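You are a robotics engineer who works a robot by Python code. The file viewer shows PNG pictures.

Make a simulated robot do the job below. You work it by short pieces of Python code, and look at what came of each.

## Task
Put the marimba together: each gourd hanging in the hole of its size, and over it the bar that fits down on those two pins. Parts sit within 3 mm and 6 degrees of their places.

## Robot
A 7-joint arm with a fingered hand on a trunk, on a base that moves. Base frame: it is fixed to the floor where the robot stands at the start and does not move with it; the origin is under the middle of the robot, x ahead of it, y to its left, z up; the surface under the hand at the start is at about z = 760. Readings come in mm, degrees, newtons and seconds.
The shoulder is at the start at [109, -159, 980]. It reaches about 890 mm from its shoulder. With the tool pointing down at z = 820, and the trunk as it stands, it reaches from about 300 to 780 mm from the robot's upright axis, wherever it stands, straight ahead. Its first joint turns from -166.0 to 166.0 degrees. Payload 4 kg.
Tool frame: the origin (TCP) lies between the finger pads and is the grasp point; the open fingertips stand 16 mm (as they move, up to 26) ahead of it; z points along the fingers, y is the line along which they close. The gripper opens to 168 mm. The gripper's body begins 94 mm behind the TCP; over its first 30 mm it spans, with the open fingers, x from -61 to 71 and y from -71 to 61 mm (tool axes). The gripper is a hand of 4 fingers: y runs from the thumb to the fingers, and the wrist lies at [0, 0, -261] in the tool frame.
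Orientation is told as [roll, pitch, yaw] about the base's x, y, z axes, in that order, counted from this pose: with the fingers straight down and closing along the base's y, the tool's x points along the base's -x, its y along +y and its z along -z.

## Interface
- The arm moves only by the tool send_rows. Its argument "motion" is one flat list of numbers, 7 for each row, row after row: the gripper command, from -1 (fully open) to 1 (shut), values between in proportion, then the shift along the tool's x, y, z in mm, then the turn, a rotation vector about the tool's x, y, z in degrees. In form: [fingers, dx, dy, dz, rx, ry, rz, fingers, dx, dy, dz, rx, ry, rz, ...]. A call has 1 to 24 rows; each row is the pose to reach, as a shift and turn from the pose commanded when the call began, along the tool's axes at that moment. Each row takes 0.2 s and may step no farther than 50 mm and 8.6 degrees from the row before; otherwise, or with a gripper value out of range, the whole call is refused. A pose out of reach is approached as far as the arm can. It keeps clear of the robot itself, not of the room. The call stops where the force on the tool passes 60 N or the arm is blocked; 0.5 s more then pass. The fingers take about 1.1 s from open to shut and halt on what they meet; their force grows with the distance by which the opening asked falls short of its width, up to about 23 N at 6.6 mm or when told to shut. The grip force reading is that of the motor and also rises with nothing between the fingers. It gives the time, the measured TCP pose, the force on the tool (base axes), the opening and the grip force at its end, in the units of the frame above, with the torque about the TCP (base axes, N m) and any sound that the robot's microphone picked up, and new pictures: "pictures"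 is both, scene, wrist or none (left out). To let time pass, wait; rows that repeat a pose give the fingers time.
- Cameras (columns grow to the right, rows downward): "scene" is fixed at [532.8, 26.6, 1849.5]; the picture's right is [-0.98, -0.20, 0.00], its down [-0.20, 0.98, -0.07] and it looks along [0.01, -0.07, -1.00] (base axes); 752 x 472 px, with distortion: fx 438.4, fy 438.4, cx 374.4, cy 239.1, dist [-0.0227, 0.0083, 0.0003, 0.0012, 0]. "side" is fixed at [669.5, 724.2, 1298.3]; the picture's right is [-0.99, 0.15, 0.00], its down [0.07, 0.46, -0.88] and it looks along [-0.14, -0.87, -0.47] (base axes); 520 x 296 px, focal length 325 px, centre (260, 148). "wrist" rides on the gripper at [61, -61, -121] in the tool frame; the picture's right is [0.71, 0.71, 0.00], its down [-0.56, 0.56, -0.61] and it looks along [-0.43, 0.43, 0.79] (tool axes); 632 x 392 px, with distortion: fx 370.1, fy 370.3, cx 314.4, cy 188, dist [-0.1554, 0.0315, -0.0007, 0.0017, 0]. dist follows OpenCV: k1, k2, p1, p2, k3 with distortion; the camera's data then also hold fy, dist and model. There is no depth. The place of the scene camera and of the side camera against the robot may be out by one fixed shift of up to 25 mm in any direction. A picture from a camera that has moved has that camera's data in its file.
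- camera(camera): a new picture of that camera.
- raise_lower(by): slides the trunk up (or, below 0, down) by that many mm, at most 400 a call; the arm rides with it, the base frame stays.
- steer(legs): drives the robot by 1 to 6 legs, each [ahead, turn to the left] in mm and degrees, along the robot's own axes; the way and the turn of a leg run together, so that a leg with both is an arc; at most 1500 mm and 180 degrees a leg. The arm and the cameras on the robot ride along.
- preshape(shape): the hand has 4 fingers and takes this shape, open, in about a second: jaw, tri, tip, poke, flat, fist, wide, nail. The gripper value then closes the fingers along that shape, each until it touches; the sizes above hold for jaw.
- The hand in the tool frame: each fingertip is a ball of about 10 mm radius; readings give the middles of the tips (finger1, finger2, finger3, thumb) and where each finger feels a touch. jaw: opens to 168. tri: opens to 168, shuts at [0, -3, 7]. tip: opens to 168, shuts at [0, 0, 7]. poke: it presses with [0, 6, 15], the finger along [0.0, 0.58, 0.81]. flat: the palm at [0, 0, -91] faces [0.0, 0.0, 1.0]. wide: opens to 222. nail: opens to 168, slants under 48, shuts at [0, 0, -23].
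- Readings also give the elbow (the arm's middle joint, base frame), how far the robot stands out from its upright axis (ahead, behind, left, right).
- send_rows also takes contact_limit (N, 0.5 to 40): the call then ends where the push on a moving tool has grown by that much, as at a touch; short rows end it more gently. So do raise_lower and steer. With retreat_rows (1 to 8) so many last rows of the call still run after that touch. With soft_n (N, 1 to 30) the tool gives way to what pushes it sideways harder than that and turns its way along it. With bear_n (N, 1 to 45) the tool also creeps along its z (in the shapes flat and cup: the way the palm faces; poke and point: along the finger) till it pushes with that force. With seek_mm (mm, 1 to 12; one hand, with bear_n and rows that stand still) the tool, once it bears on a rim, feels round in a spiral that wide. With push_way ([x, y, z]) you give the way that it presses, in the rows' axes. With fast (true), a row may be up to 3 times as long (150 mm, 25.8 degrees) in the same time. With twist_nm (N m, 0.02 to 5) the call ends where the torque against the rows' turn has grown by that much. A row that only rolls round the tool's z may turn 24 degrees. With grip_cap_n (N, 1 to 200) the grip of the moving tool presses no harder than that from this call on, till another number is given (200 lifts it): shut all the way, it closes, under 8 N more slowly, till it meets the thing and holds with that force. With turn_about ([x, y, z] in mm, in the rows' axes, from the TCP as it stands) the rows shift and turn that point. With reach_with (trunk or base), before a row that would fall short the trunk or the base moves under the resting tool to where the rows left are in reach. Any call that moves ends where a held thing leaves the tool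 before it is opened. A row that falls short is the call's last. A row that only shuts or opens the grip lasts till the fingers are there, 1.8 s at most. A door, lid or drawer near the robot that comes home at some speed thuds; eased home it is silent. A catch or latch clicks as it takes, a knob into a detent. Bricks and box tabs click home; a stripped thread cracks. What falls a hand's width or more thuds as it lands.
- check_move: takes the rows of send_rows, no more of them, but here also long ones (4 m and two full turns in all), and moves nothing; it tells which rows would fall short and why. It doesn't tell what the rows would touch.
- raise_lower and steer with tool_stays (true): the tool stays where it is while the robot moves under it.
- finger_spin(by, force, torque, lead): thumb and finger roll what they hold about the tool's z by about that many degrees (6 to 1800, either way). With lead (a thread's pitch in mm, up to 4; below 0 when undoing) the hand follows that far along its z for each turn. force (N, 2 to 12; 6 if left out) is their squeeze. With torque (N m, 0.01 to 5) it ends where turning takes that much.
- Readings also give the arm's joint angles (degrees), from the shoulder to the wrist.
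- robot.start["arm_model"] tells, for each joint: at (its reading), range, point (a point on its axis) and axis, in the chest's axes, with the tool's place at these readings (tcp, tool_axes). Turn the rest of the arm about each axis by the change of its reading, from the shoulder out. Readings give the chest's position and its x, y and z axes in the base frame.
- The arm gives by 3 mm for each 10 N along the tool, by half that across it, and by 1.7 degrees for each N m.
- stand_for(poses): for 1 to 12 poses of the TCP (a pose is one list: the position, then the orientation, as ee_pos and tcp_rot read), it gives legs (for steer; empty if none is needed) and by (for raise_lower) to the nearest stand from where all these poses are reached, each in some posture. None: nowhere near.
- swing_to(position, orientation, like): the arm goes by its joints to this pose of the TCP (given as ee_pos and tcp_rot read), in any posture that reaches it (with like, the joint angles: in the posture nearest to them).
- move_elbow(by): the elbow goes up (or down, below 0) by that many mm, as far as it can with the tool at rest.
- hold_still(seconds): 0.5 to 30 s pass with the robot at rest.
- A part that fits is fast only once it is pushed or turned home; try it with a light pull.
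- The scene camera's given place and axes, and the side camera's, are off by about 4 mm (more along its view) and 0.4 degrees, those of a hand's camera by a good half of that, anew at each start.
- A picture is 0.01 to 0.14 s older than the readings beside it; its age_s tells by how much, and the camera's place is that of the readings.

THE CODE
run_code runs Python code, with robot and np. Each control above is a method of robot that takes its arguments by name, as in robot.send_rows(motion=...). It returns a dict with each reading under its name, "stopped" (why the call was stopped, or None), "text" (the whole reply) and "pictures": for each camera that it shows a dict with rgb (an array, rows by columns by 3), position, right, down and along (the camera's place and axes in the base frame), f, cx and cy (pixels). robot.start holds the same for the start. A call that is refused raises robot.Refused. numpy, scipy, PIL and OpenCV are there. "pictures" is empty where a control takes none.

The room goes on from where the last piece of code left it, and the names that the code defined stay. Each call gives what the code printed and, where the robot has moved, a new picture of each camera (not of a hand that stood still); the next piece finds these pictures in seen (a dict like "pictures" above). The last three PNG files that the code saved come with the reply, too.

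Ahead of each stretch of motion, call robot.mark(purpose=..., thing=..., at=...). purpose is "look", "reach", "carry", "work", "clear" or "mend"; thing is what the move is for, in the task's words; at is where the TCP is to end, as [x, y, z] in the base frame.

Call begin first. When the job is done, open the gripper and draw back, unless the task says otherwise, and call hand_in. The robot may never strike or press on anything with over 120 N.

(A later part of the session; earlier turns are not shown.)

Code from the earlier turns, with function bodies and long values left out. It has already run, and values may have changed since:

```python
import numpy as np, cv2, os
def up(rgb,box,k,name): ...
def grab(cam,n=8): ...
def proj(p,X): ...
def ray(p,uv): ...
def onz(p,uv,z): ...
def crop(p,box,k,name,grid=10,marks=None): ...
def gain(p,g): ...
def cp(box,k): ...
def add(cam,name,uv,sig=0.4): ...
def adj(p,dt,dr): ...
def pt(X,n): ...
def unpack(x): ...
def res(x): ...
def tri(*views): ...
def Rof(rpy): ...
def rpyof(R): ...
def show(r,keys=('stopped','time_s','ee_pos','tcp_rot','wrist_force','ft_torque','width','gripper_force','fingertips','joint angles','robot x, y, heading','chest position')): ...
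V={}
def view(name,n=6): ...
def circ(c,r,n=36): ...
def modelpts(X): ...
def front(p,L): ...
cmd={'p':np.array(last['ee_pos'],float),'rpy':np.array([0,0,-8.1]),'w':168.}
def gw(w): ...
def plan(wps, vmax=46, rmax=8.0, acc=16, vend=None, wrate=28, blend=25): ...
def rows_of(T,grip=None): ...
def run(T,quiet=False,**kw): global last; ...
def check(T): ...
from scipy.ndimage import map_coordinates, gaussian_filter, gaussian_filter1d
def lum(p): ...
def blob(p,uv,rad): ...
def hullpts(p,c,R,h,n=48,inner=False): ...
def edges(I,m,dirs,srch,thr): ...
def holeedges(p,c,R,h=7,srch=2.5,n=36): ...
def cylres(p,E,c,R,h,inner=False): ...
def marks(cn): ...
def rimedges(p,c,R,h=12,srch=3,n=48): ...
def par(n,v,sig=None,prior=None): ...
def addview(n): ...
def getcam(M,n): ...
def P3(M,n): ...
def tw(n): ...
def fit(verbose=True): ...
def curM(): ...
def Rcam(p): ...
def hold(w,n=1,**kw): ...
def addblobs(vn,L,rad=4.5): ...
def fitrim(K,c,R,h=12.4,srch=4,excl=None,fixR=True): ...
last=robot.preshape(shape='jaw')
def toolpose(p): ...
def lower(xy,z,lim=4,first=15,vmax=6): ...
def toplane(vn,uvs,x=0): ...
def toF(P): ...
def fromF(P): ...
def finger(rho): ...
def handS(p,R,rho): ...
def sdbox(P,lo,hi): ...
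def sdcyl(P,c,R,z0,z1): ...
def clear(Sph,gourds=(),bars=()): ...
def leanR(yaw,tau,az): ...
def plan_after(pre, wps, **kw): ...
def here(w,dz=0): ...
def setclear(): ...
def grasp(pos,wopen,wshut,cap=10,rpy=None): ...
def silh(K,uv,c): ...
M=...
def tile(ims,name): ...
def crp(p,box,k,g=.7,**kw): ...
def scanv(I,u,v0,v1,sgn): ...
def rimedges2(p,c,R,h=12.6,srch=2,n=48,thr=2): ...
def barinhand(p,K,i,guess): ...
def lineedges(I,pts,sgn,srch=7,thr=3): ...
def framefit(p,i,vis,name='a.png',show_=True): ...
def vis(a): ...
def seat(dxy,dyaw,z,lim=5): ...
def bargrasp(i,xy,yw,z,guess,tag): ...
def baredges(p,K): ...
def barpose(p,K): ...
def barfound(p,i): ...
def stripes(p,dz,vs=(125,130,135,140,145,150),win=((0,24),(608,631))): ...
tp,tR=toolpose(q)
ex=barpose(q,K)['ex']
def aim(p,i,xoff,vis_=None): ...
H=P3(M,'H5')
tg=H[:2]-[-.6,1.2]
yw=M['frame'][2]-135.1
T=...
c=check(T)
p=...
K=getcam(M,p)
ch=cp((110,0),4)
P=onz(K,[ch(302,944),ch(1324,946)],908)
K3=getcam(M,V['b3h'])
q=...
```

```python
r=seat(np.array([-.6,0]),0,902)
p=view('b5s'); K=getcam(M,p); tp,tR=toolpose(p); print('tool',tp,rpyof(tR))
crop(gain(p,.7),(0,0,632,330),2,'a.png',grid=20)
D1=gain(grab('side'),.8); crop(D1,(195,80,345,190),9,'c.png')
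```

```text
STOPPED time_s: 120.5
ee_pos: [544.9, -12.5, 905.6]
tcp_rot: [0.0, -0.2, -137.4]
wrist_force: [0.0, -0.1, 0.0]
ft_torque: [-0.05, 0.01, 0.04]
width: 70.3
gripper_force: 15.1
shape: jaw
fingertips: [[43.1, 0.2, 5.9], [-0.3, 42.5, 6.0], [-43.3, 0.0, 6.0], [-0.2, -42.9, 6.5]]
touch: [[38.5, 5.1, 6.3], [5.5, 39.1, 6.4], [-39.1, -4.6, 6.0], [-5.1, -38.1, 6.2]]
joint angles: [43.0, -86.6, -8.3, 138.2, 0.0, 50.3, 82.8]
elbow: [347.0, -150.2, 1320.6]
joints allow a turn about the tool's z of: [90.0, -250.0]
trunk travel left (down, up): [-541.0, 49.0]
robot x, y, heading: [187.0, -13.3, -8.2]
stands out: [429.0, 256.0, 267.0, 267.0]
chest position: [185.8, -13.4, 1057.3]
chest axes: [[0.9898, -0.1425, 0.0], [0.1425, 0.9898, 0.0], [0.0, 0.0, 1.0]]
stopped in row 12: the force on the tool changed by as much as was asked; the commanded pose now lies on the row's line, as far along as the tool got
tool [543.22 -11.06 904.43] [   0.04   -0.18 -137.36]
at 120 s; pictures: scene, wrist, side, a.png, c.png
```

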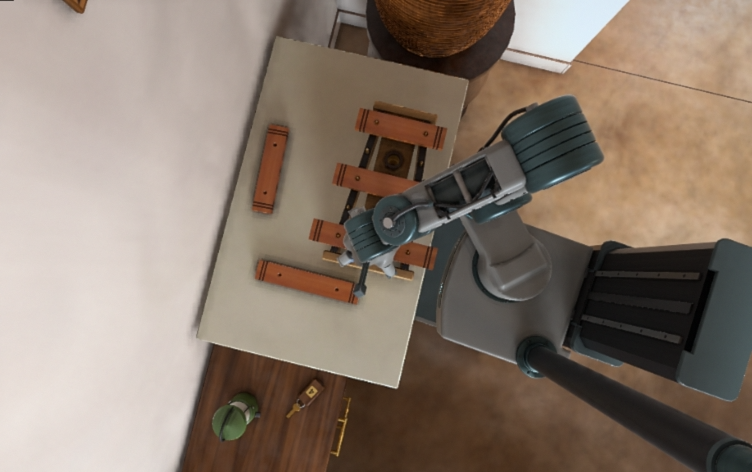

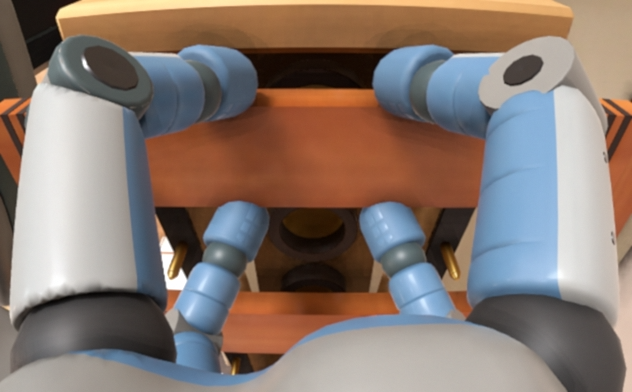

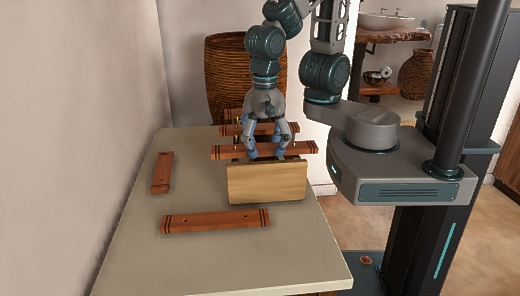

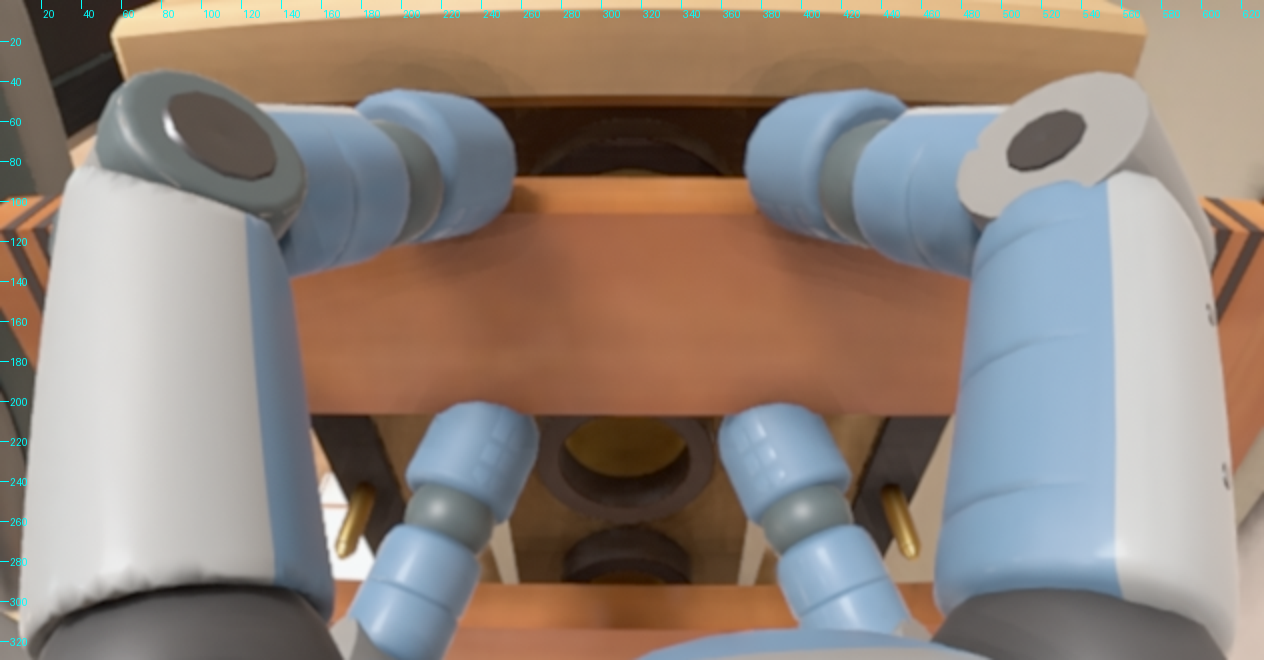

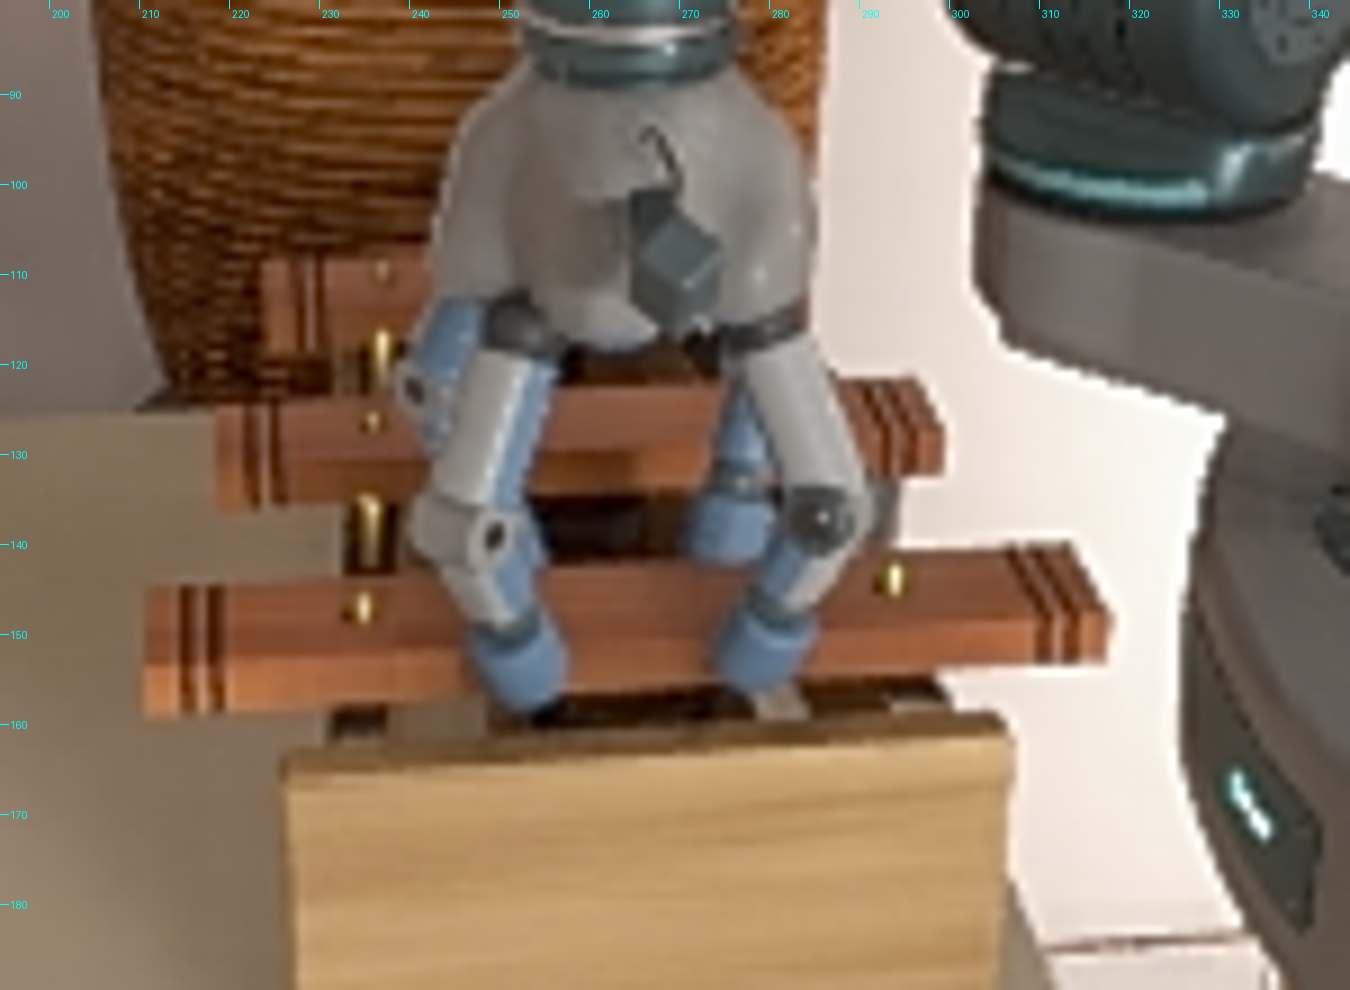

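```python
cmd['p'][2]=905.
b=M['b4']; x,y=cmd['p'][:2]; yw=-135+b[2]; print(b,toF(np.r_[b[:2],0]))
K=getcam(M,V['b5v']); print('b4b from b5v',onz(K,blob(V['b5v'],(326.5,280.5),6),776.3),P3(M,'b4b'))
for off,w in((0,96),(8,110),(6,98),(4,86),(2,72)):
    print(off,w,min(clear(handS(np.r_[b[0],b[1]+off,zz],Rof([0,0,yw]),w/2+8),bars=[5])['plate5'] for zz in(782,800,820,840,860)))
T=plan_after([here(80,.3),here(84,1)],[([x,y,950],None,86),([b[0]-6,b[1]+6,945],yw,110),([b[0],b[1]+9,838],yw,110)],blend=[25,40])
for q in T: print(q,min(clear(handS(q[:3],Rof(q[3:6]),q[6]/2+8),bars=[5]).items(),key=lambda a:a[1]))
c=check(np.r_[T,[np.r_[b[0],b[1],778,0,0,yw,96]]])
```

```text
[682.21 106.38  -2.75] [[134.66 254.48   0.  ]]
b4b from b5v [[610.   108.82 776.3 ]] [609.81 109.86 776.65]
0 96 1.2
8 110 7.3
6 98 6.9
4 86 6.5
2 72 6.4
[ 543.    -11.74  905.3     0.      0.   -137.28   80.  ] ('b5', -0.6)
[ 543.    -11.74  906.      0.      0.   -137.28   84.  ] ('b5', 0.8)
[ 543.    -11.74  917.45    0.      0.   -137.28   84.52] ('b5', 5.9)
[ 546.14   -8.82  942.29    0.      0.   -137.29   86.22] ('b5', 27.3)
[ 574.02   17.17  948.84    0.      0.   -137.39   91.59] ('pin', 24.8)
[ 604.12   45.21  947.71    0.      0.   -137.49   97.01] ('pin', 30.1)
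[ 634.22   73.26  946.58    0.      0.   -137.6   102.44] ('b5', 32.7)
[ 663.78  100.69  940.77    0.      0.   -137.7   107.71] ('b5', 44.9)
[ 678.32  113.42  906.57    0.      0.   -137.75  109.99] ('plate5', 21.4)
[ 680.44  114.5   869.43    0.      0.   -137.75  110.  ] ('plate5', 13.0)
[ 681.72  115.14  846.57    0.      0.   -137.75  110.  ] ('plate5', 12.3)
[ 682.21  115.38  838.      0.      0.   -137.75  110.  ] ('plate5', 9.0)
13 rows; every row is in reach
fingertips at the last pose, as now bent (base frame): [[715.0, 135.0, 771.0], [712.0, 74.0, 771.0], [651.0, 77.0, 771.0], [654.0, 138.0, 771.0]]
at 120 s; pictures: scene, wrist, side
```

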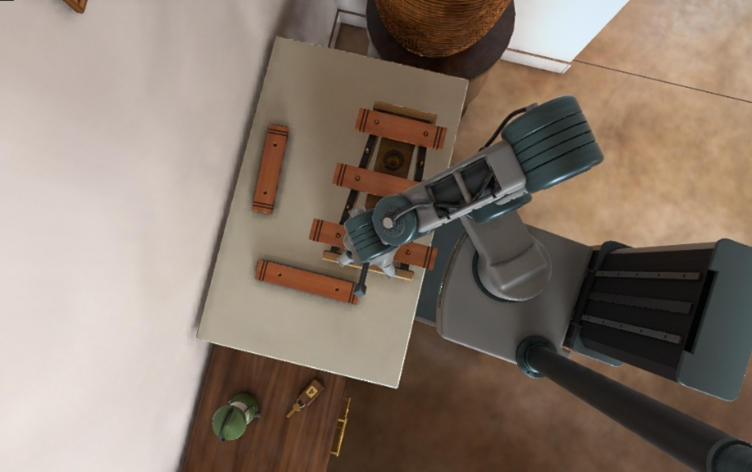

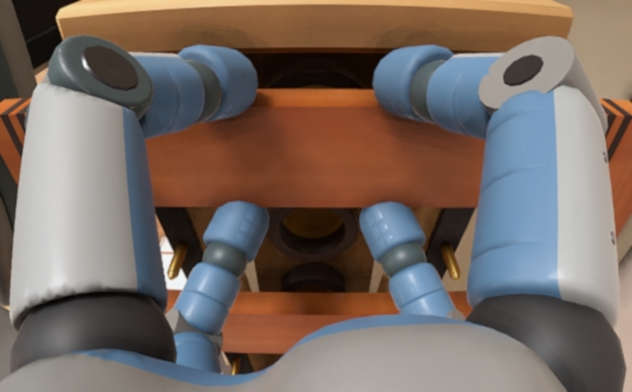

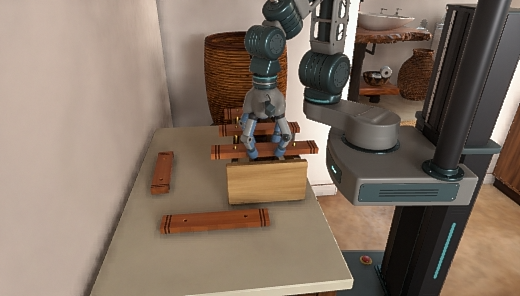

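```python
import inspect
robot.mark(purpose='clear',thing='longest bar',at=[543,-11.7,940])
r=run(T[:2],quiet=True); print(r['stopped'], r['ee_pos'], r.get('opening'))
robot.mark(purpose='reach',thing='second-longest bar',at=[682.2,107.5,782])
r=run(T[2:])
p=view('b4v'); barfound(p,4)
```

```text
None [544.1, -11.0, 906.2] None
stopped: None | time_s: 124.5 | ee_pos: [682.0, 116.3, 837.8] | tcp_rot: [0.0, -0.2, -138.1] | wrist_force: [-0.5, -0.2, 0.2] | ft_torque: [0.03, 0.02, 0.02] | width: 110.6 | gripper_force: 0.0 | fingertips: [[63.2, 0.4, 6.7], [-0.9, 64.2, 6.7], [-64.0, 0.1, 7.1], [0.0, -64.2, 7.0]] | joint angles: [26.8, -72.5, 27.2, 107.0, 0.0, 46.0, 85.5] | robot x, y, heading: [187.0, -13.3, -8.2] | chest position: [185.4, -12.5, 1056.1] | joints allow a turn about the tool's z of: [90.0, -250.0]
   cmd [682.21 115.38 838.  ] [   0.      0.   -137.75] err [-0.21  0.92 -0.2 ]
tool [682.17 115.93 837.79] [  -0.01   -0.27 -137.98]
[[445.84 118.49]
 [183.21 118.5 ]] [array([446.36, 117.7 ]), array([184.61, 118.18])]
centre [682.73 106.51 776.3 ] spacing 144.6345902551979 heading -2.6216188618575598 [682.21 106.38  -2.75]
at 124 s; pictures: scene, wrist, side, a.png
```

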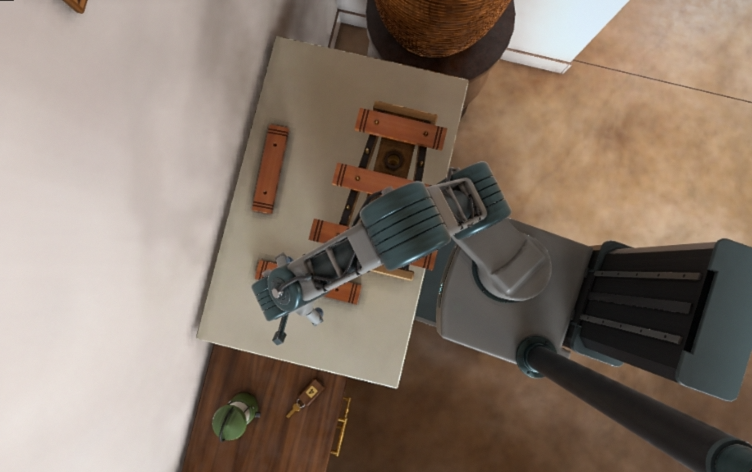

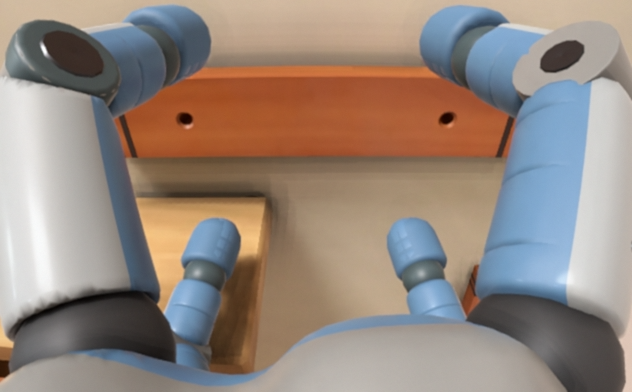

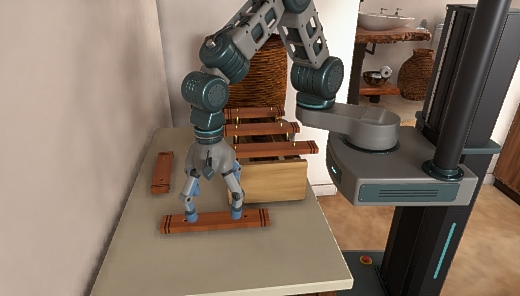

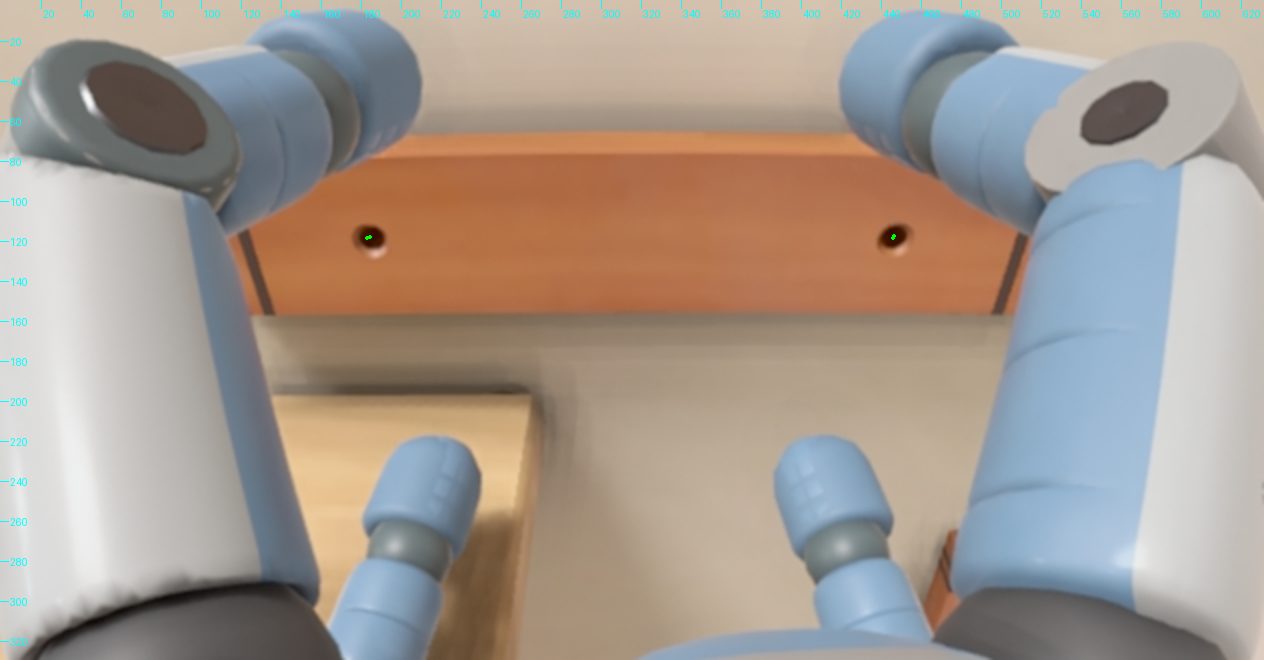

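```python
x,y=682.6,106.3; yw=-137.6
for z in (838,820,800,782.5):
    print(z,[ (o,w,clear(handS(np.array([x,y+o,z]),Rof([0,0,yw]),w/2+8),gourds=[],bars=[])) for o,w in ((8,110),(6,98),(4,86),(2.5,78),(2,70))])
```

```text
838 [(8, 110, {'plate5': 7.9, 'plate1': 364.2, 'shelf': 48.8, 'rail': 26.1, 'pin': 59.8}), (6, 98, {'plate5': 7.5, 'plate1': 363.9, 'shelf': 49.7, 'rail': 25.7, 'pin': 59.5}), (4, 86, {'plate5': 7.1, 'plate1': 363.5, 'shelf': 50.6, 'rail': 25.3, 'pin': 59.2}), (2.5, 78, {'plate5': 6.7, 'plate1': 363.1, 'shelf': 51.1, 'rail': 24.9, 'pin': 58.8}), (2, 70, {'plate5': 7.2, 'plate1': 363.7, 'shelf': 52.2, 'rail': 25.5, 'pin': 59.5})]
820 [(8, 110, {'plate5': 7.1, 'plate1': 364.2, 'shelf': 43.9, 'rail': 26.1, 'pin': 60.9}), (6, 98, {'plate5': 6.7, 'plate1': 363.8, 'shelf': 44.8, 'rail': 25.7, 'pin': 60.6}), (4, 86, {'plate5': 6.3, 'plate1': 363.5, 'shelf': 45.8, 'rail': 25.3, 'pin': 60.3}), (2.5, 78, {'plate5': 5.9, 'plate1': 363.1, 'shelf': 46.4, 'rail': 24.9, 'pin': 60.0}), (2, 70, {'plate5': 6.5, 'plate1': 363.7, 'shelf': 47.6, 'rail': 25.5, 'pin': 60.6})]
800 [(8, 110, {'plate5': 7.1, 'plate1': 364.2, 'shelf': 43.5, 'rail': 26.2, 'pin': 66.9}), (6, 98, {'plate5': 6.7, 'plate1': 363.8, 'shelf': 44.4, 'rail': 25.8, 'pin': 66.6}), (4, 86, {'plate5': 6.3, 'plate1': 363.5, 'shelf': 45.4, 'rail': 25.4, 'pin': 66.3}), (2.5, 78, {'plate5': 5.9, 'plate1': 363.1, 'shelf': 46.0, 'rail': 25.0, 'pin': 66.0}), (2, 70, {'plate5': 6.5, 'plate1': 363.7, 'shelf': 47.2, 'rail': 25.6, 'pin': 66.6})]
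782.5 [(8, 110, {'plate5': 7.1, 'plate1': 364.2, 'shelf': 46.7, 'rail': 31.2, 'pin': 75.6}), (6, 98, {'plate5': 6.7, 'plate1': 363.8, 'shelf': 47.6, 'rail': 30.8, 'pin': 75.2}), (4, 86, {'plate5': 6.3, 'plate1': 363.5, 'shelf': 48.6, 'rail': 30.5, 'pin': 74.6}), (2.5, 78, {'plate5': 5.9, 'plate1': 363.1, 'shelf': 49.1, 'rail': 30.1, 'pin': 74.0}), (2, 70, {'plate5': 6.5, 'plate1': 363.7, 'shelf': 50.3, 'rail': 30.6, 'pin': 74.2})]
at 124 s; pictures: none, as the robot has not moved
```

```python
p=bargrasp(4,(x,y+7.6),yw,783,[(487,160),(137,160)],'b4')
```

```text
stopped: None | time_s: 127.2 | ee_pos: [684.6, 113.7, 782.4] | tcp_rot: [0.0, -0.2, -138.1] | wrist_force: [-1.0, -0.1, 0.5] | ft_torque: [-0.01, 0.02, -0.01] | width: 110.6 | gripper_force: 0.0 | fingertips: [[63.2, 0.4, 6.7], [-0.9, 64.2, 6.7], [-64.0, 0.1, 7.1], [0.0, -64.2, 7.0]] | joint angles: [26.4, -71.7, 34.9, 108.1, 0.0, 37.1, 85.1] | robot x, y, heading: [187.0, -13.3, -8.2] | chest position: [185.5, -12.4, 1056.1] | joints allow a turn about the tool's z of: [90.0, -250.0]
   cmd [682.6 113.9 783. ] [   0.     0.  -137.6] err [ 2.  -0.2 -0.6]
tool [682.09 114.83 782.76] [   0.05   -0.19 -137.98]
open [681.6  107.88 777.11] -2.7007466797354036 [array([481.46, 173.48]), array([144.46, 173.81])] in tool [-5.    4.84  5.67] 135.2787779394488
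at 127 s; pictures: scene, wrist, side, b.png
```

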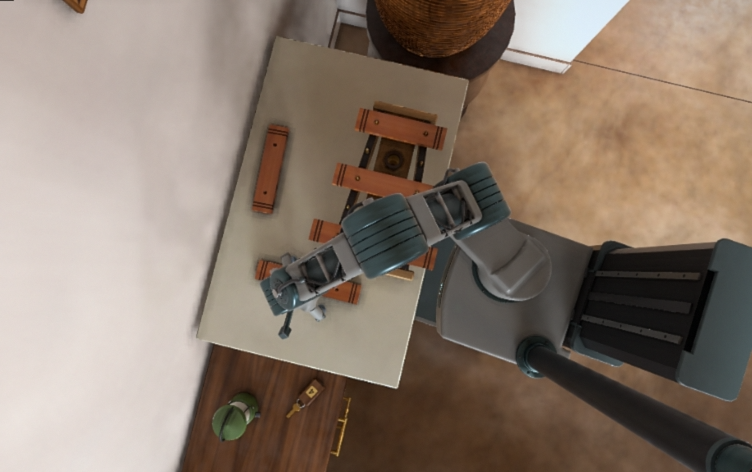

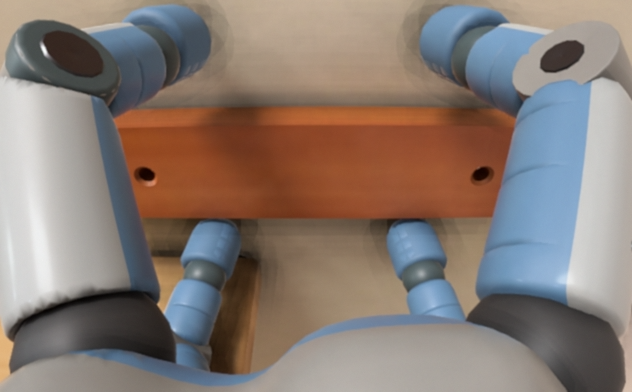

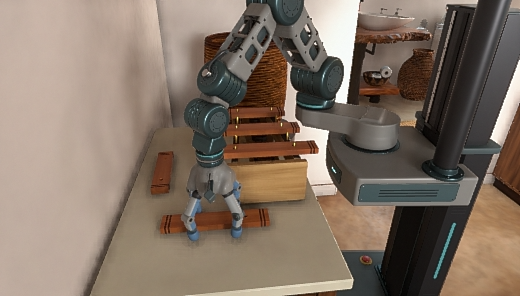

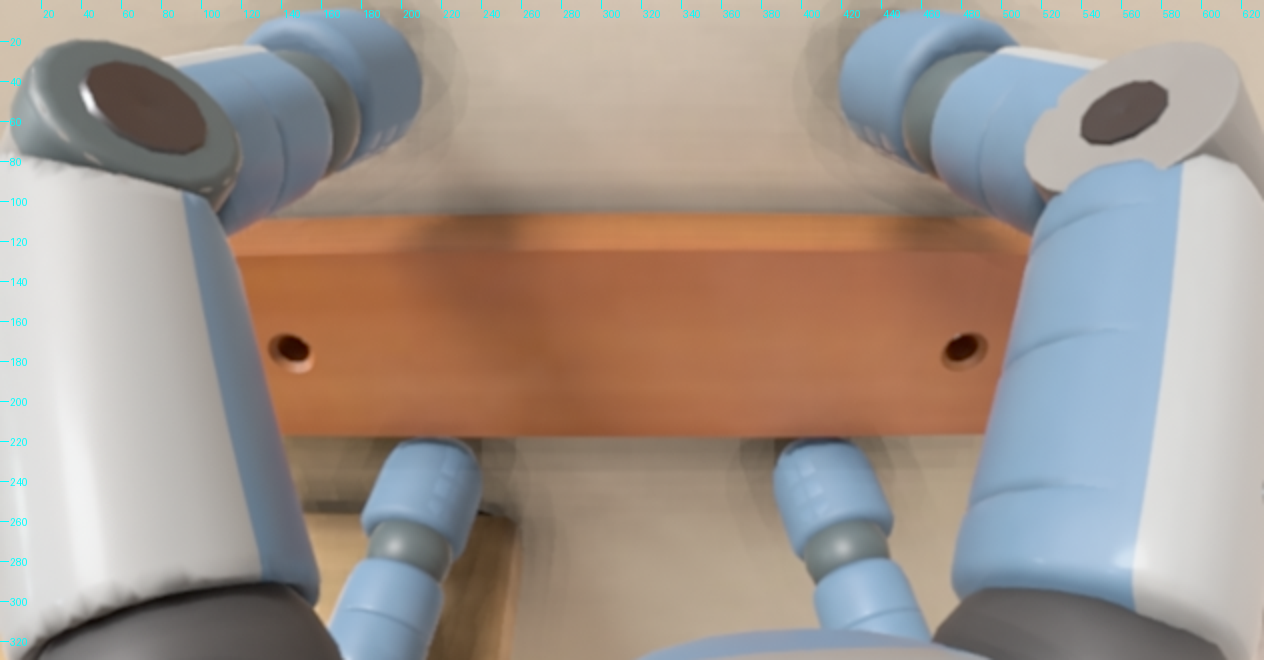

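```python
yb=106.9
T=np.array([[x,yb+o,z,0,0,yw,w] for o,z,w in ((5.4,782.6,98),(3.7,782.3,86),(2.2,782.2,78),(1.3,782.2,60),(1.3,782.2,60))])
r=run(T,grip_cap_n=15)
p=view('b4c'); K=getcam(M,p); tp,tR=toolpose(p); print('tool',tp,rpyof(tR))
c,hd,hs=barinhand(p,K,4,[(487,160),(137,160)]); print(c,hd,hs,'in tool',tR.T@(c-tp),hd-rpyof(tR)[2])
bp=barpose(p,K); print(bp); print('xoff',(c-tp)@bp['ex'],'yoff',(c-tp)@np.cross([0,0,1],bp['ex']), 'dz',tp[2]-c[2])
print(stripes(p,tp[2]-c[2]))
crop(gain(p,.7),(0,0,632,330),2,'b.png',grid=20)
print(r['text'])
```

```text
stopped: None | time_s: 128.8 | ee_pos: [683.2, 107.5, 781.9] | tcp_rot: [0.0, -0.2, -138.1] | wrist_force: [0.8, 0.0, -0.8] | ft_torque: [0.03, 0.0, 0.02] | width: 72.9 | gripper_force: 15.1 | fingertips: [[44.4, -1.1, 5.8], [0.2, 43.1, 6.3], [-43.1, -0.5, 5.1], [0.4, -43.8, 5.2]] | joint angles: [27.0, -71.8, 34.8, 108.7, 0.0, 36.6, 84.5] | robot x, y, heading: [187.0, -13.3, -8.2] | chest position: [185.5, -12.4, 1056.1] | touch: [[39.0, 5.1, 6.0], [5.4, 38.3, 5.4], [-38.5, -5.4, 5.5], [-4.5, -38.7, 4.6]] | joints allow a turn about the tool's z of: [90.0, -250.0]
   cmd [682.6 108.2 782.2] [   0.     0.  -137.6] err [ 0.6 -0.7 -0.3]
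tool [684.25 107.97 781.1 ] [   0.06   -0.3  -137.96]
Traceback (most recent call last):
  File "code64", line 6, in <module>
    c,hd,hs=barinhand(p,K,4,[(487,160),(137,160)]); print(c,hd,hs,'in tool',tR.T@(c-tp),hd-rpyof(tR)[2])
            ~~~~~~~~~^^^^^^^^^^^^^^^^^^^^^^^^^^^^^
  File "code44", line 5, in barinhand
    D=ray(K,hs); sl=D/-D[:,2:]; h=L/np.linalg.norm((sl[0]-sl[1])[:2]); P=K['position']+sl*h
  File "code2", line 23, in ray
    uv=np.atleast_2d(np.array(uv,float))
                     ~~~~~~~~^^^^^^^^^^
ValueError: setting an array element with a sequence. The requested array has an inhomogeneous shape after 1 dimensions. The detected shape was (2,) + inhomogeneous part.
at 129 s; pictures: scene, wrist, side
```

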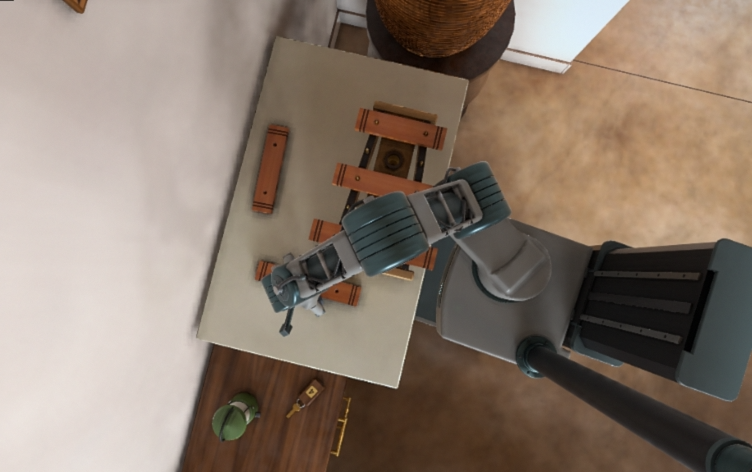

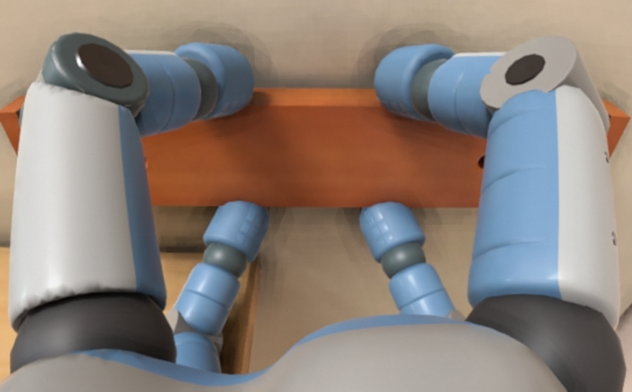

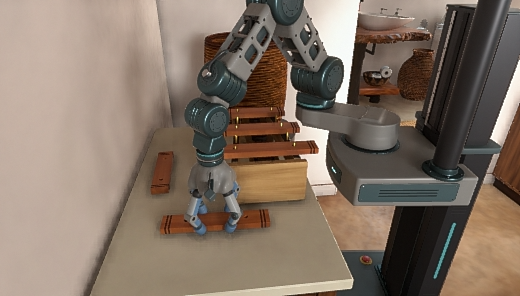

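```python
bp=barpose(p,K); print(bp)
print(last['text'])
crop(gain(p,.7),(0,70,80,170),8,'a.png',grid=10); crop(gain(p,.7),(552,70,632,170),8,'b.png',grid=10)
crop(gain(p,.7),(440,130,520,190),8,'c.png',grid=10)
print(M['barL'])
for k in V: 
    if k.startswith('b'): print(k,V[k]['ee'],V[k]['tips'].round(1).tolist())
```

```text
{'far': np.float64(-21.18), 'near': np.float64(26.12), 'ang': np.float64(-0.22), 'n': 28, 'nearg': np.float64(9.5), 'ex': array([ 1.  , -0.05,  0.  ])}
time_s: 128.8
ee_pos: [683.2, 107.5, 781.9]
tcp_rot: [0.0, -0.2, -138.1]
wrist_force: [0.8, 0.0, -0.8]
ft_torque: [0.03, 0.0, 0.02]
width: 72.9
gripper_force: 15.1
shape: jaw
fingertips: [[44.4, -1.1, 5.8], [0.2, 43.1, 6.3], [-43.1, -0.5, 5.1], [0.4, -43.8, 5.2]]
touch: [[39.0, 5.1, 6.0], [5.4, 38.3, 5.4], [-38.5, -5.4, 5.5], [-4.5, -38.7, 4.6]]
joint angles: [27.0, -71.8, 34.8, 108.7, 0.0, 36.6, 84.5]
elbow: [522.9, -6.7, 1251.0]
joints allow a turn about the tool's z of: [90.0, -250.0]
trunk travel left (down, up): [-541.0, 49.0]
robot x, y, heading: [187.0, -13.3, -8.2]
stands out: [550.0, 256.0, 306.0, 267.0]
chest position: [185.5, -12.4, 1056.1]
chest axes: [[0.9898, -0.1425, -0.0001], [0.1425, 0.9898, -0.0001], [0.0001, 0.0001, 1.0]]
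[239.79  19.08]
b3o [ 744.4 -333.6  780.6] [[57.9, 0.4, 6.4], [-0.3, 57.9, 6.9], [-58.3, 0.1, 6.5], [0.3, -57.9, 7.0]]
b3c [ 744.2 -333.6  780.4] [[43.8, -0.1, 5.7], [-0.3, 45.0, 6.1], [-44.7, -0.6, 6.0], [0.3, -43.0, 5.7]]
b3h [ 539.3 -145.   933.2] [[43.8, -0.1, 5.7], [-0.1, 43.4, 5.7], [-42.5, 0.8, 5.9], [0.3, -43.0, 5.7]]
b3s [ 539.3 -144.8  902.4] [[43.8, -0.1, 5.7], [-0.1, 43.4, 5.7], [-42.5, 0.8, 5.9], [0.3, -43.0, 5.7]]
b3r [ 539.  -144.1  903.1] [[50.9, 0.0, 7.1], [-0.6, 51.4, 5.7], [-50.8, -0.1, 6.9], [-0.1, -50.6, 6.6]]
b5v [615.4 252.9 833.1] [[62.6, -0.2, 7.2], [-1.0, 63.3, 6.2], [-62.9, -0.3, 7.2], [0.3, -62.2, 7.2]]
b5o [617.2 250.3 780.4] [[62.6, -0.2, 7.2], [-1.0, 63.3, 6.2], [-62.9, -0.3, 7.2], [0.3, -62.2, 7.2]]
b5c [616.6 251.2 780.7] [[43.1, 0.2, 5.9], [0.3, 44.7, 5.9], [-44.4, 0.4, 6.1], [-0.2, -42.9, 6.5]]
b5h [544.1 -11.4 933.2] [[43.1, 0.2, 5.9], [-0.3, 42.5, 6.0], [-43.3, 0.0, 6.0], [-0.2, -42.9, 6.5]]
b5s [544.9 -12.5 905.6] [[43.1, 0.2, 5.9], [-0.3, 42.5, 6.0], [-43.3, 0.0, 6.0], [-0.2, -42.9, 6.5]]
b4v [682.  116.3 837.8] [[63.2, 0.4, 6.7], [-0.9, 64.2, 6.7], [-64.0, 0.1, 7.1], [0.0, -64.2, 7.0]]
b4o [684.6 113.7 782.4] [[63.2, 0.4, 6.7], [-0.9, 64.2, 6.7], [-64.0, 0.1, 7.1], [0.0, -64.2, 7.0]]
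b4c [683.2 107.5 781.9] [[44.4, -1.1, 5.8], [0.2, 43.1, 6.3], [-43.1, -0.5, 5.1], [0.4, -43.8, 5.2]]
at 129 s; pictures: a.png, b.png, c.png
```

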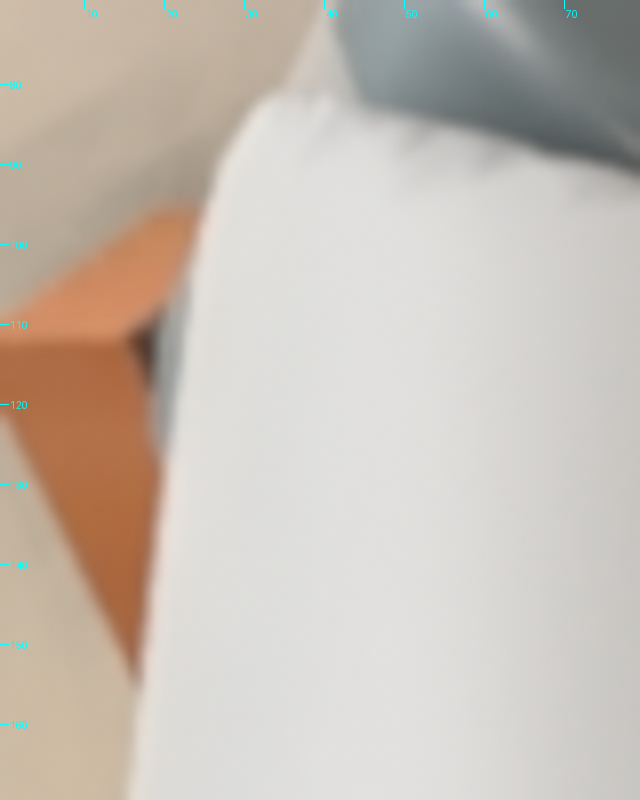

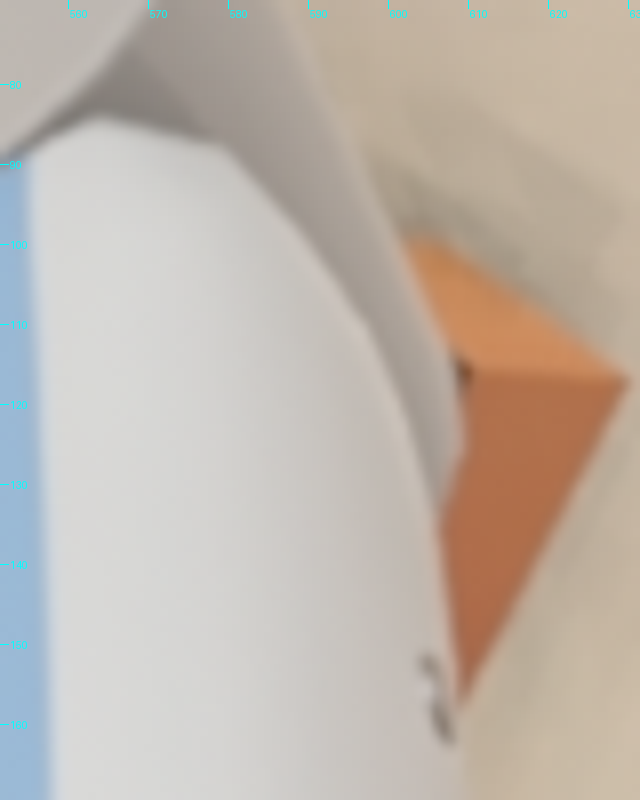

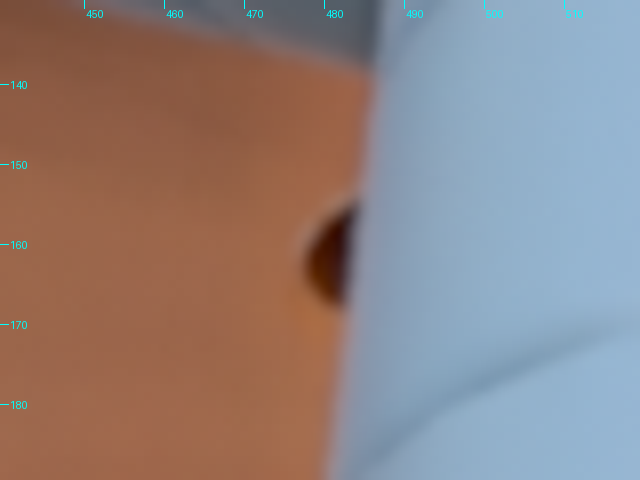

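```python
def ends(p,dz,vs=(125,130,135,140,145),win=((0,17),(611,631))):
    K=getcam(M,p); tp,tR=toolpose(p); ex=barpose(p,K)['ex']; I=p['f32'][...,2]; out=[]
    for (a,b_),sg in zip(win,(-1,1)):
        xs=[]
        for v in vs:
            t=np.arange(a,b_,.1); pr=gaussian_filter1d(map_coordinates(I,[np.full_like(t,v),t],order=1),6); g=np.gradient(pr)*sg
            j=g.argmax(); xs.append((round(float(t[j]),1),round(float((onz(K,(t[j],v),tp[2]-dz)[0]-tp)@ex),1)))
        out.append(xs)
    return out
for dz in (3.5,4.5,5.5): print(dz,ends(p,dz))
for k in ('b3c','b3h','b5c','b5h'): print(k,barpose(V[k],getcam(M,V[k])))
print(P3(M,'H4'),M['frame'])
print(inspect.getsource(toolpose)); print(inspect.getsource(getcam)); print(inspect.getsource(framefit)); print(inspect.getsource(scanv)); print(vis)
```

```text
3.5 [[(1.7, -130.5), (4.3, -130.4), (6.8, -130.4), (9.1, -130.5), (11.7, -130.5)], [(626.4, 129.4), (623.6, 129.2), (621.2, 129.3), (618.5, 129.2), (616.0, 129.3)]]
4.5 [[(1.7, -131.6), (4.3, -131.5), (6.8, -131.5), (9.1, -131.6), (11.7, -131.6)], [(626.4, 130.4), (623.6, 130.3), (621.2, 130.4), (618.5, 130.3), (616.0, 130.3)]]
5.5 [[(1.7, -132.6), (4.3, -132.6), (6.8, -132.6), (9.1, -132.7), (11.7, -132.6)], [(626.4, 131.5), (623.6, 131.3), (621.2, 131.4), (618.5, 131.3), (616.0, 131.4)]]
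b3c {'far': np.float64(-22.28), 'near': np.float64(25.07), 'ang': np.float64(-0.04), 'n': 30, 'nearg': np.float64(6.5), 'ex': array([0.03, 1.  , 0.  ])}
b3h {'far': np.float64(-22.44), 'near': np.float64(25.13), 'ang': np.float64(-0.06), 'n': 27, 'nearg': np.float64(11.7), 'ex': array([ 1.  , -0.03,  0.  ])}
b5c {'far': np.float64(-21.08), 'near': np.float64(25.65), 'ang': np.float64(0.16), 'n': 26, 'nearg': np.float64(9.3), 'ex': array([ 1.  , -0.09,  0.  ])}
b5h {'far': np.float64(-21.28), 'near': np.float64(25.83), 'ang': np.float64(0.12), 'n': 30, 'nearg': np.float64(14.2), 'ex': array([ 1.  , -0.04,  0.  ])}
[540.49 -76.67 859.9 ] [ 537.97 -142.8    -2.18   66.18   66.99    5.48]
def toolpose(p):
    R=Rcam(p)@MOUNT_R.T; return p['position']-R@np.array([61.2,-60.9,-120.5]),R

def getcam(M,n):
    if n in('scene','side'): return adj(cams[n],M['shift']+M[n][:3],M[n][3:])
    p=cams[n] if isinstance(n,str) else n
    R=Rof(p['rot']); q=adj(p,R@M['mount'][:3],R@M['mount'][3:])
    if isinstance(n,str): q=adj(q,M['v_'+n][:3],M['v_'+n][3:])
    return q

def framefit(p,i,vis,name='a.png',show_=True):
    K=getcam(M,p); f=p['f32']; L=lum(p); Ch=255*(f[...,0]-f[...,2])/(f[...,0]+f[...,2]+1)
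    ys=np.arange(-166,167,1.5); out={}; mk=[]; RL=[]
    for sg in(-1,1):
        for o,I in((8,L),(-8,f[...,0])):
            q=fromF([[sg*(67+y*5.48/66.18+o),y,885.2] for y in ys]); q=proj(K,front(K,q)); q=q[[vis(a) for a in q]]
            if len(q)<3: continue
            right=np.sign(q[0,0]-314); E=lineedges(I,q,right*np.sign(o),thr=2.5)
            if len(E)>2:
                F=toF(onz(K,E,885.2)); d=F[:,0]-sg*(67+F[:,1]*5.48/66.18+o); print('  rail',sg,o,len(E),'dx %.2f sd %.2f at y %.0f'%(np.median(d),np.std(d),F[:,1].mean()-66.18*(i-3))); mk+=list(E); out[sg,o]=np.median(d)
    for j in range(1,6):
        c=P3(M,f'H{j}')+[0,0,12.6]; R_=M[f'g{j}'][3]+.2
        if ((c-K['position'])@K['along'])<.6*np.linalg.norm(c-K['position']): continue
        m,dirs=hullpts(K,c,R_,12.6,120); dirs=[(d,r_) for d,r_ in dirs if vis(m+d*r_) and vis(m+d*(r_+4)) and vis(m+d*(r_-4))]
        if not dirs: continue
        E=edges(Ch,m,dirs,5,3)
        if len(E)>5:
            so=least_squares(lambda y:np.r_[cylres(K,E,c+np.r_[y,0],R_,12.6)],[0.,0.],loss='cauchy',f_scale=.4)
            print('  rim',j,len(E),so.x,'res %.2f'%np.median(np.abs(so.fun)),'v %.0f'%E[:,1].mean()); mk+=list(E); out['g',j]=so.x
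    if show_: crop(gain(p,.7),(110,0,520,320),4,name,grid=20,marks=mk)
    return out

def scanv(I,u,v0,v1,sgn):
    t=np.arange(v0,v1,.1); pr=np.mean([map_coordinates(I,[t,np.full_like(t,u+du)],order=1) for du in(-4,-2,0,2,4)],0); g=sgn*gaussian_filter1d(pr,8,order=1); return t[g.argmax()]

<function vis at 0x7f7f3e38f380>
at 129 s; pictures: none, as the robot has not moved
```

```python
xoff=-0.6
H=P3(M,'H4'); tg=H[:2]-[xoff,1.4]; yw4=-136.9
T=plan([([x,110.5,815],),([x-2,110.5,953],),([tg[0],tg[1],953],yw4),([tg[0],tg[1],934],)],blend=[10,45,14],vmax=40,acc=12,vend=5)
for t in T: print(t, clear(handS(t[:3],Rof(t[3:6]),44),gourds=[],bars=[1,3,5]))
r=check(T)
if 'every row' in r['text'] or 'in reach' in r['text']:
    robot.mark(purpose='carry',thing='second-longest bar',at=[float(tg[0]),float(tg[1]),917])
    r=run(T)
    p=view('b4h'); o=aim(p,4,xoff); print(ends(p,3.5))
```

```text
[ 682.6   108.82  791.06    0.      0.   -137.6    60.  ] {'plate5': 6.7, 'plate1': 363.9, 'shelf': 48.1, 'rail': 27.5, 'pin': 70.9, 'b1': 306.2, 'b3': 176.3, 'b5': 52.2}
[ 682.59  110.16  811.01    0.      0.   -137.6    60.  ] {'plate5': 8.1, 'plate1': 365.2, 'shelf': 48.0, 'rail': 27.1, 'pin': 64.2, 'b1': 305.2, 'b3': 173.6, 'b5': 45.9}
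[ 682.21  110.5   842.1     0.      0.   -137.6    60.  ] {'plate5': 10.4, 'plate1': 365.7, 'shelf': 54.5, 'rail': 27.6, 'pin': 61.3, 'b1': 304.3, 'b3': 172.0, 'b5': 39.6}
[ 681.67  110.5   879.11    0.      0.   -137.6    60.  ] {'plate5': 21.1, 'plate1': 368.4, 'shelf': 68.7, 'rail': 39.4, 'pin': 63.4, 'b1': 305.4, 'b3': 173.9, 'b5': 46.0}
[ 680.86  110.13  916.11    0.      0.   -137.6    60.  ] {'plate5': 35.2, 'plate1': 374.2, 'shelf': 83.2, 'rail': 48.4, 'pin': 75.5, 'b1': 310.2, 'b3': 182.2, 'b5': 55.3}
[ 669.97   96.01  946.89    0.      0.   -137.55   60.  ] {'plate5': 53.2, 'plate1': 368.0, 'shelf': 91.0, 'rail': 56.9, 'pin': 69.5, 'b1': 303.7, 'b3': 177.1, 'b5': 54.9}
[ 648.49   67.1   953.      0.      0.   -137.44   60.  ] {'plate5': 55.7, 'plate1': 341.7, 'shelf': 80.5, 'rail': 51.2, 'pin': 47.8, 'b1': 277.5, 'b3': 150.1, 'b5': 40.7}
[ 626.47   37.34  953.      0.      0.   -137.33   60.  ] {'plate5': 58.6, 'plate1': 312.2, 'shelf': 75.7, 'rail': 54.6, 'pin': 38.6, 'b1': 248.1, 'b3': 121.0, 'b5': 35.7}
[ 604.45    7.58  953.      0.      0.   -137.22   60.  ] {'plate5': 55.7, 'plate1': 282.6, 'shelf': 75.3, 'rail': 50.9, 'pin': 31.6, 'b1': 218.4, 'b3': 93.1, 'b5': 35.7}
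[ 582.43  -22.18  953.      0.      0.   -137.11   60.  ] {'plate5': 56.8, 'plate1': 253.2, 'shelf': 75.3, 'rail': 50.0, 'pin': 31.4, 'b1': 189.0, 'b3': 67.1, 'b5': 35.7}
[ 560.42  -51.94  953.      0.      0.   -137.     60.  ] {'plate5': 68.0, 'plate1': 223.7, 'shelf': 75.3, 'rail': 50.8, 'pin': 31.1, 'b1': 159.5, 'b3': 45.7, 'b5': 35.7}
[ 544.53  -73.41  951.79    0.      0.   -136.92   60.  ] {'plate5': 80.7, 'plate1': 202.3, 'shelf': 74.1, 'rail': 53.1, 'pin': 44.7, 'b1': 138.0, 'b3': 35.7, 'b5': 34.6}
[ 541.09  -78.07  938.63    0.      0.   -136.9    60.  ] {'plate5': 75.5, 'plate1': 193.9, 'shelf': 60.9, 'rail': 42.3, 'pin': 35.7, 'b1': 129.7, 'b3': 21.8, 'b5': 22.4}
[ 541.09  -78.07  934.      0.      0.   -136.9    60.  ] {'plate5': 72.8, 'plate1': 192.6, 'shelf': 56.3, 'rail': 38.3, 'pin': 33.5, 'b1': 128.4, 'b3': 17.3, 'b5': 17.9}
14 rows; every row is in reach
fingertips at the last pose, as now bent (base frame): [[574.0, -48.0, 927.0], [571.0, -110.0, 927.0], [510.0, -107.0, 927.0], [512.0, -46.0, 928.0]]
stopped: None | time_s: 132.1 | ee_pos: [542.5, -79.2, 933.3] | tcp_rot: [0.0, 0.1, -137.0] | wrist_force: [-0.2, -0.9, -1.8] | ft_torque: [0.0, 0.03, -0.01] | width: 72.5 | gripper_force: 14.9 | fingertips: [[43.2, 0.1, 5.9], [0.2, 43.1, 6.3], [-43.1, -0.5, 5.1], [0.4, -43.8, 5.2]] | joint angles: [49.0, -78.8, -15.8, 138.3, -0.2, 57.5, 68.8] | robot x, y, heading: [187.0, -13.3, -8.2] | chest position: [185.4, -12.5, 1056.1] | touch: [[39.7, 5.2, 6.4], [5.4, 37.9, 6.0], [-37.8, -4.2, 6.5], [-5.0, -38.8, 5.9]] | joints allow a turn about the tool's z of: [100.0, -240.0]
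   cmd [541.09 -78.07 934.  ] [   0.     0.  -136.9] err [ 1.41 -1.13 -0.7 ]
tool [542.59 -78.4  933.4 ] [   0.02    0.   -136.93]
{'far': np.float64(-21.06), 'near': np.float64(25.97), 'ang': np.float64(-1.04), 'n': 9, 'nearg': np.float64(8.6), 'ex': array([ 1.  , -0.03,  0.  ])}
  rim 1 54 [ 0.16 -5.51] res 0.24 v 299
  rim 2 61 [ 1.25 -4.6 ] res 0.71 v 276
  rim 4 48 [ 0.24 -1.9 ] res 0.43 v 59
bar [542.06 -76.56 933.4 ] -2.971381084455806 yo 1.82 top 931.7 pins [540.49 -76.67 859.9 ] rails dx None model corr [-1.57 -0.11] dyaw 0.79460663715675
[[(0.8, -130.6), (3.2, -130.6), (9.7, -128.5), (12.0, -128.6), (10.8, -130.6)], [(626.6, 130.0), (628.6, 132.3), (624.7, 131.6), (621.0, 131.0), (618.1, 130.9)]]
at 132 s; pictures: scene, wrist, side, a.png
```

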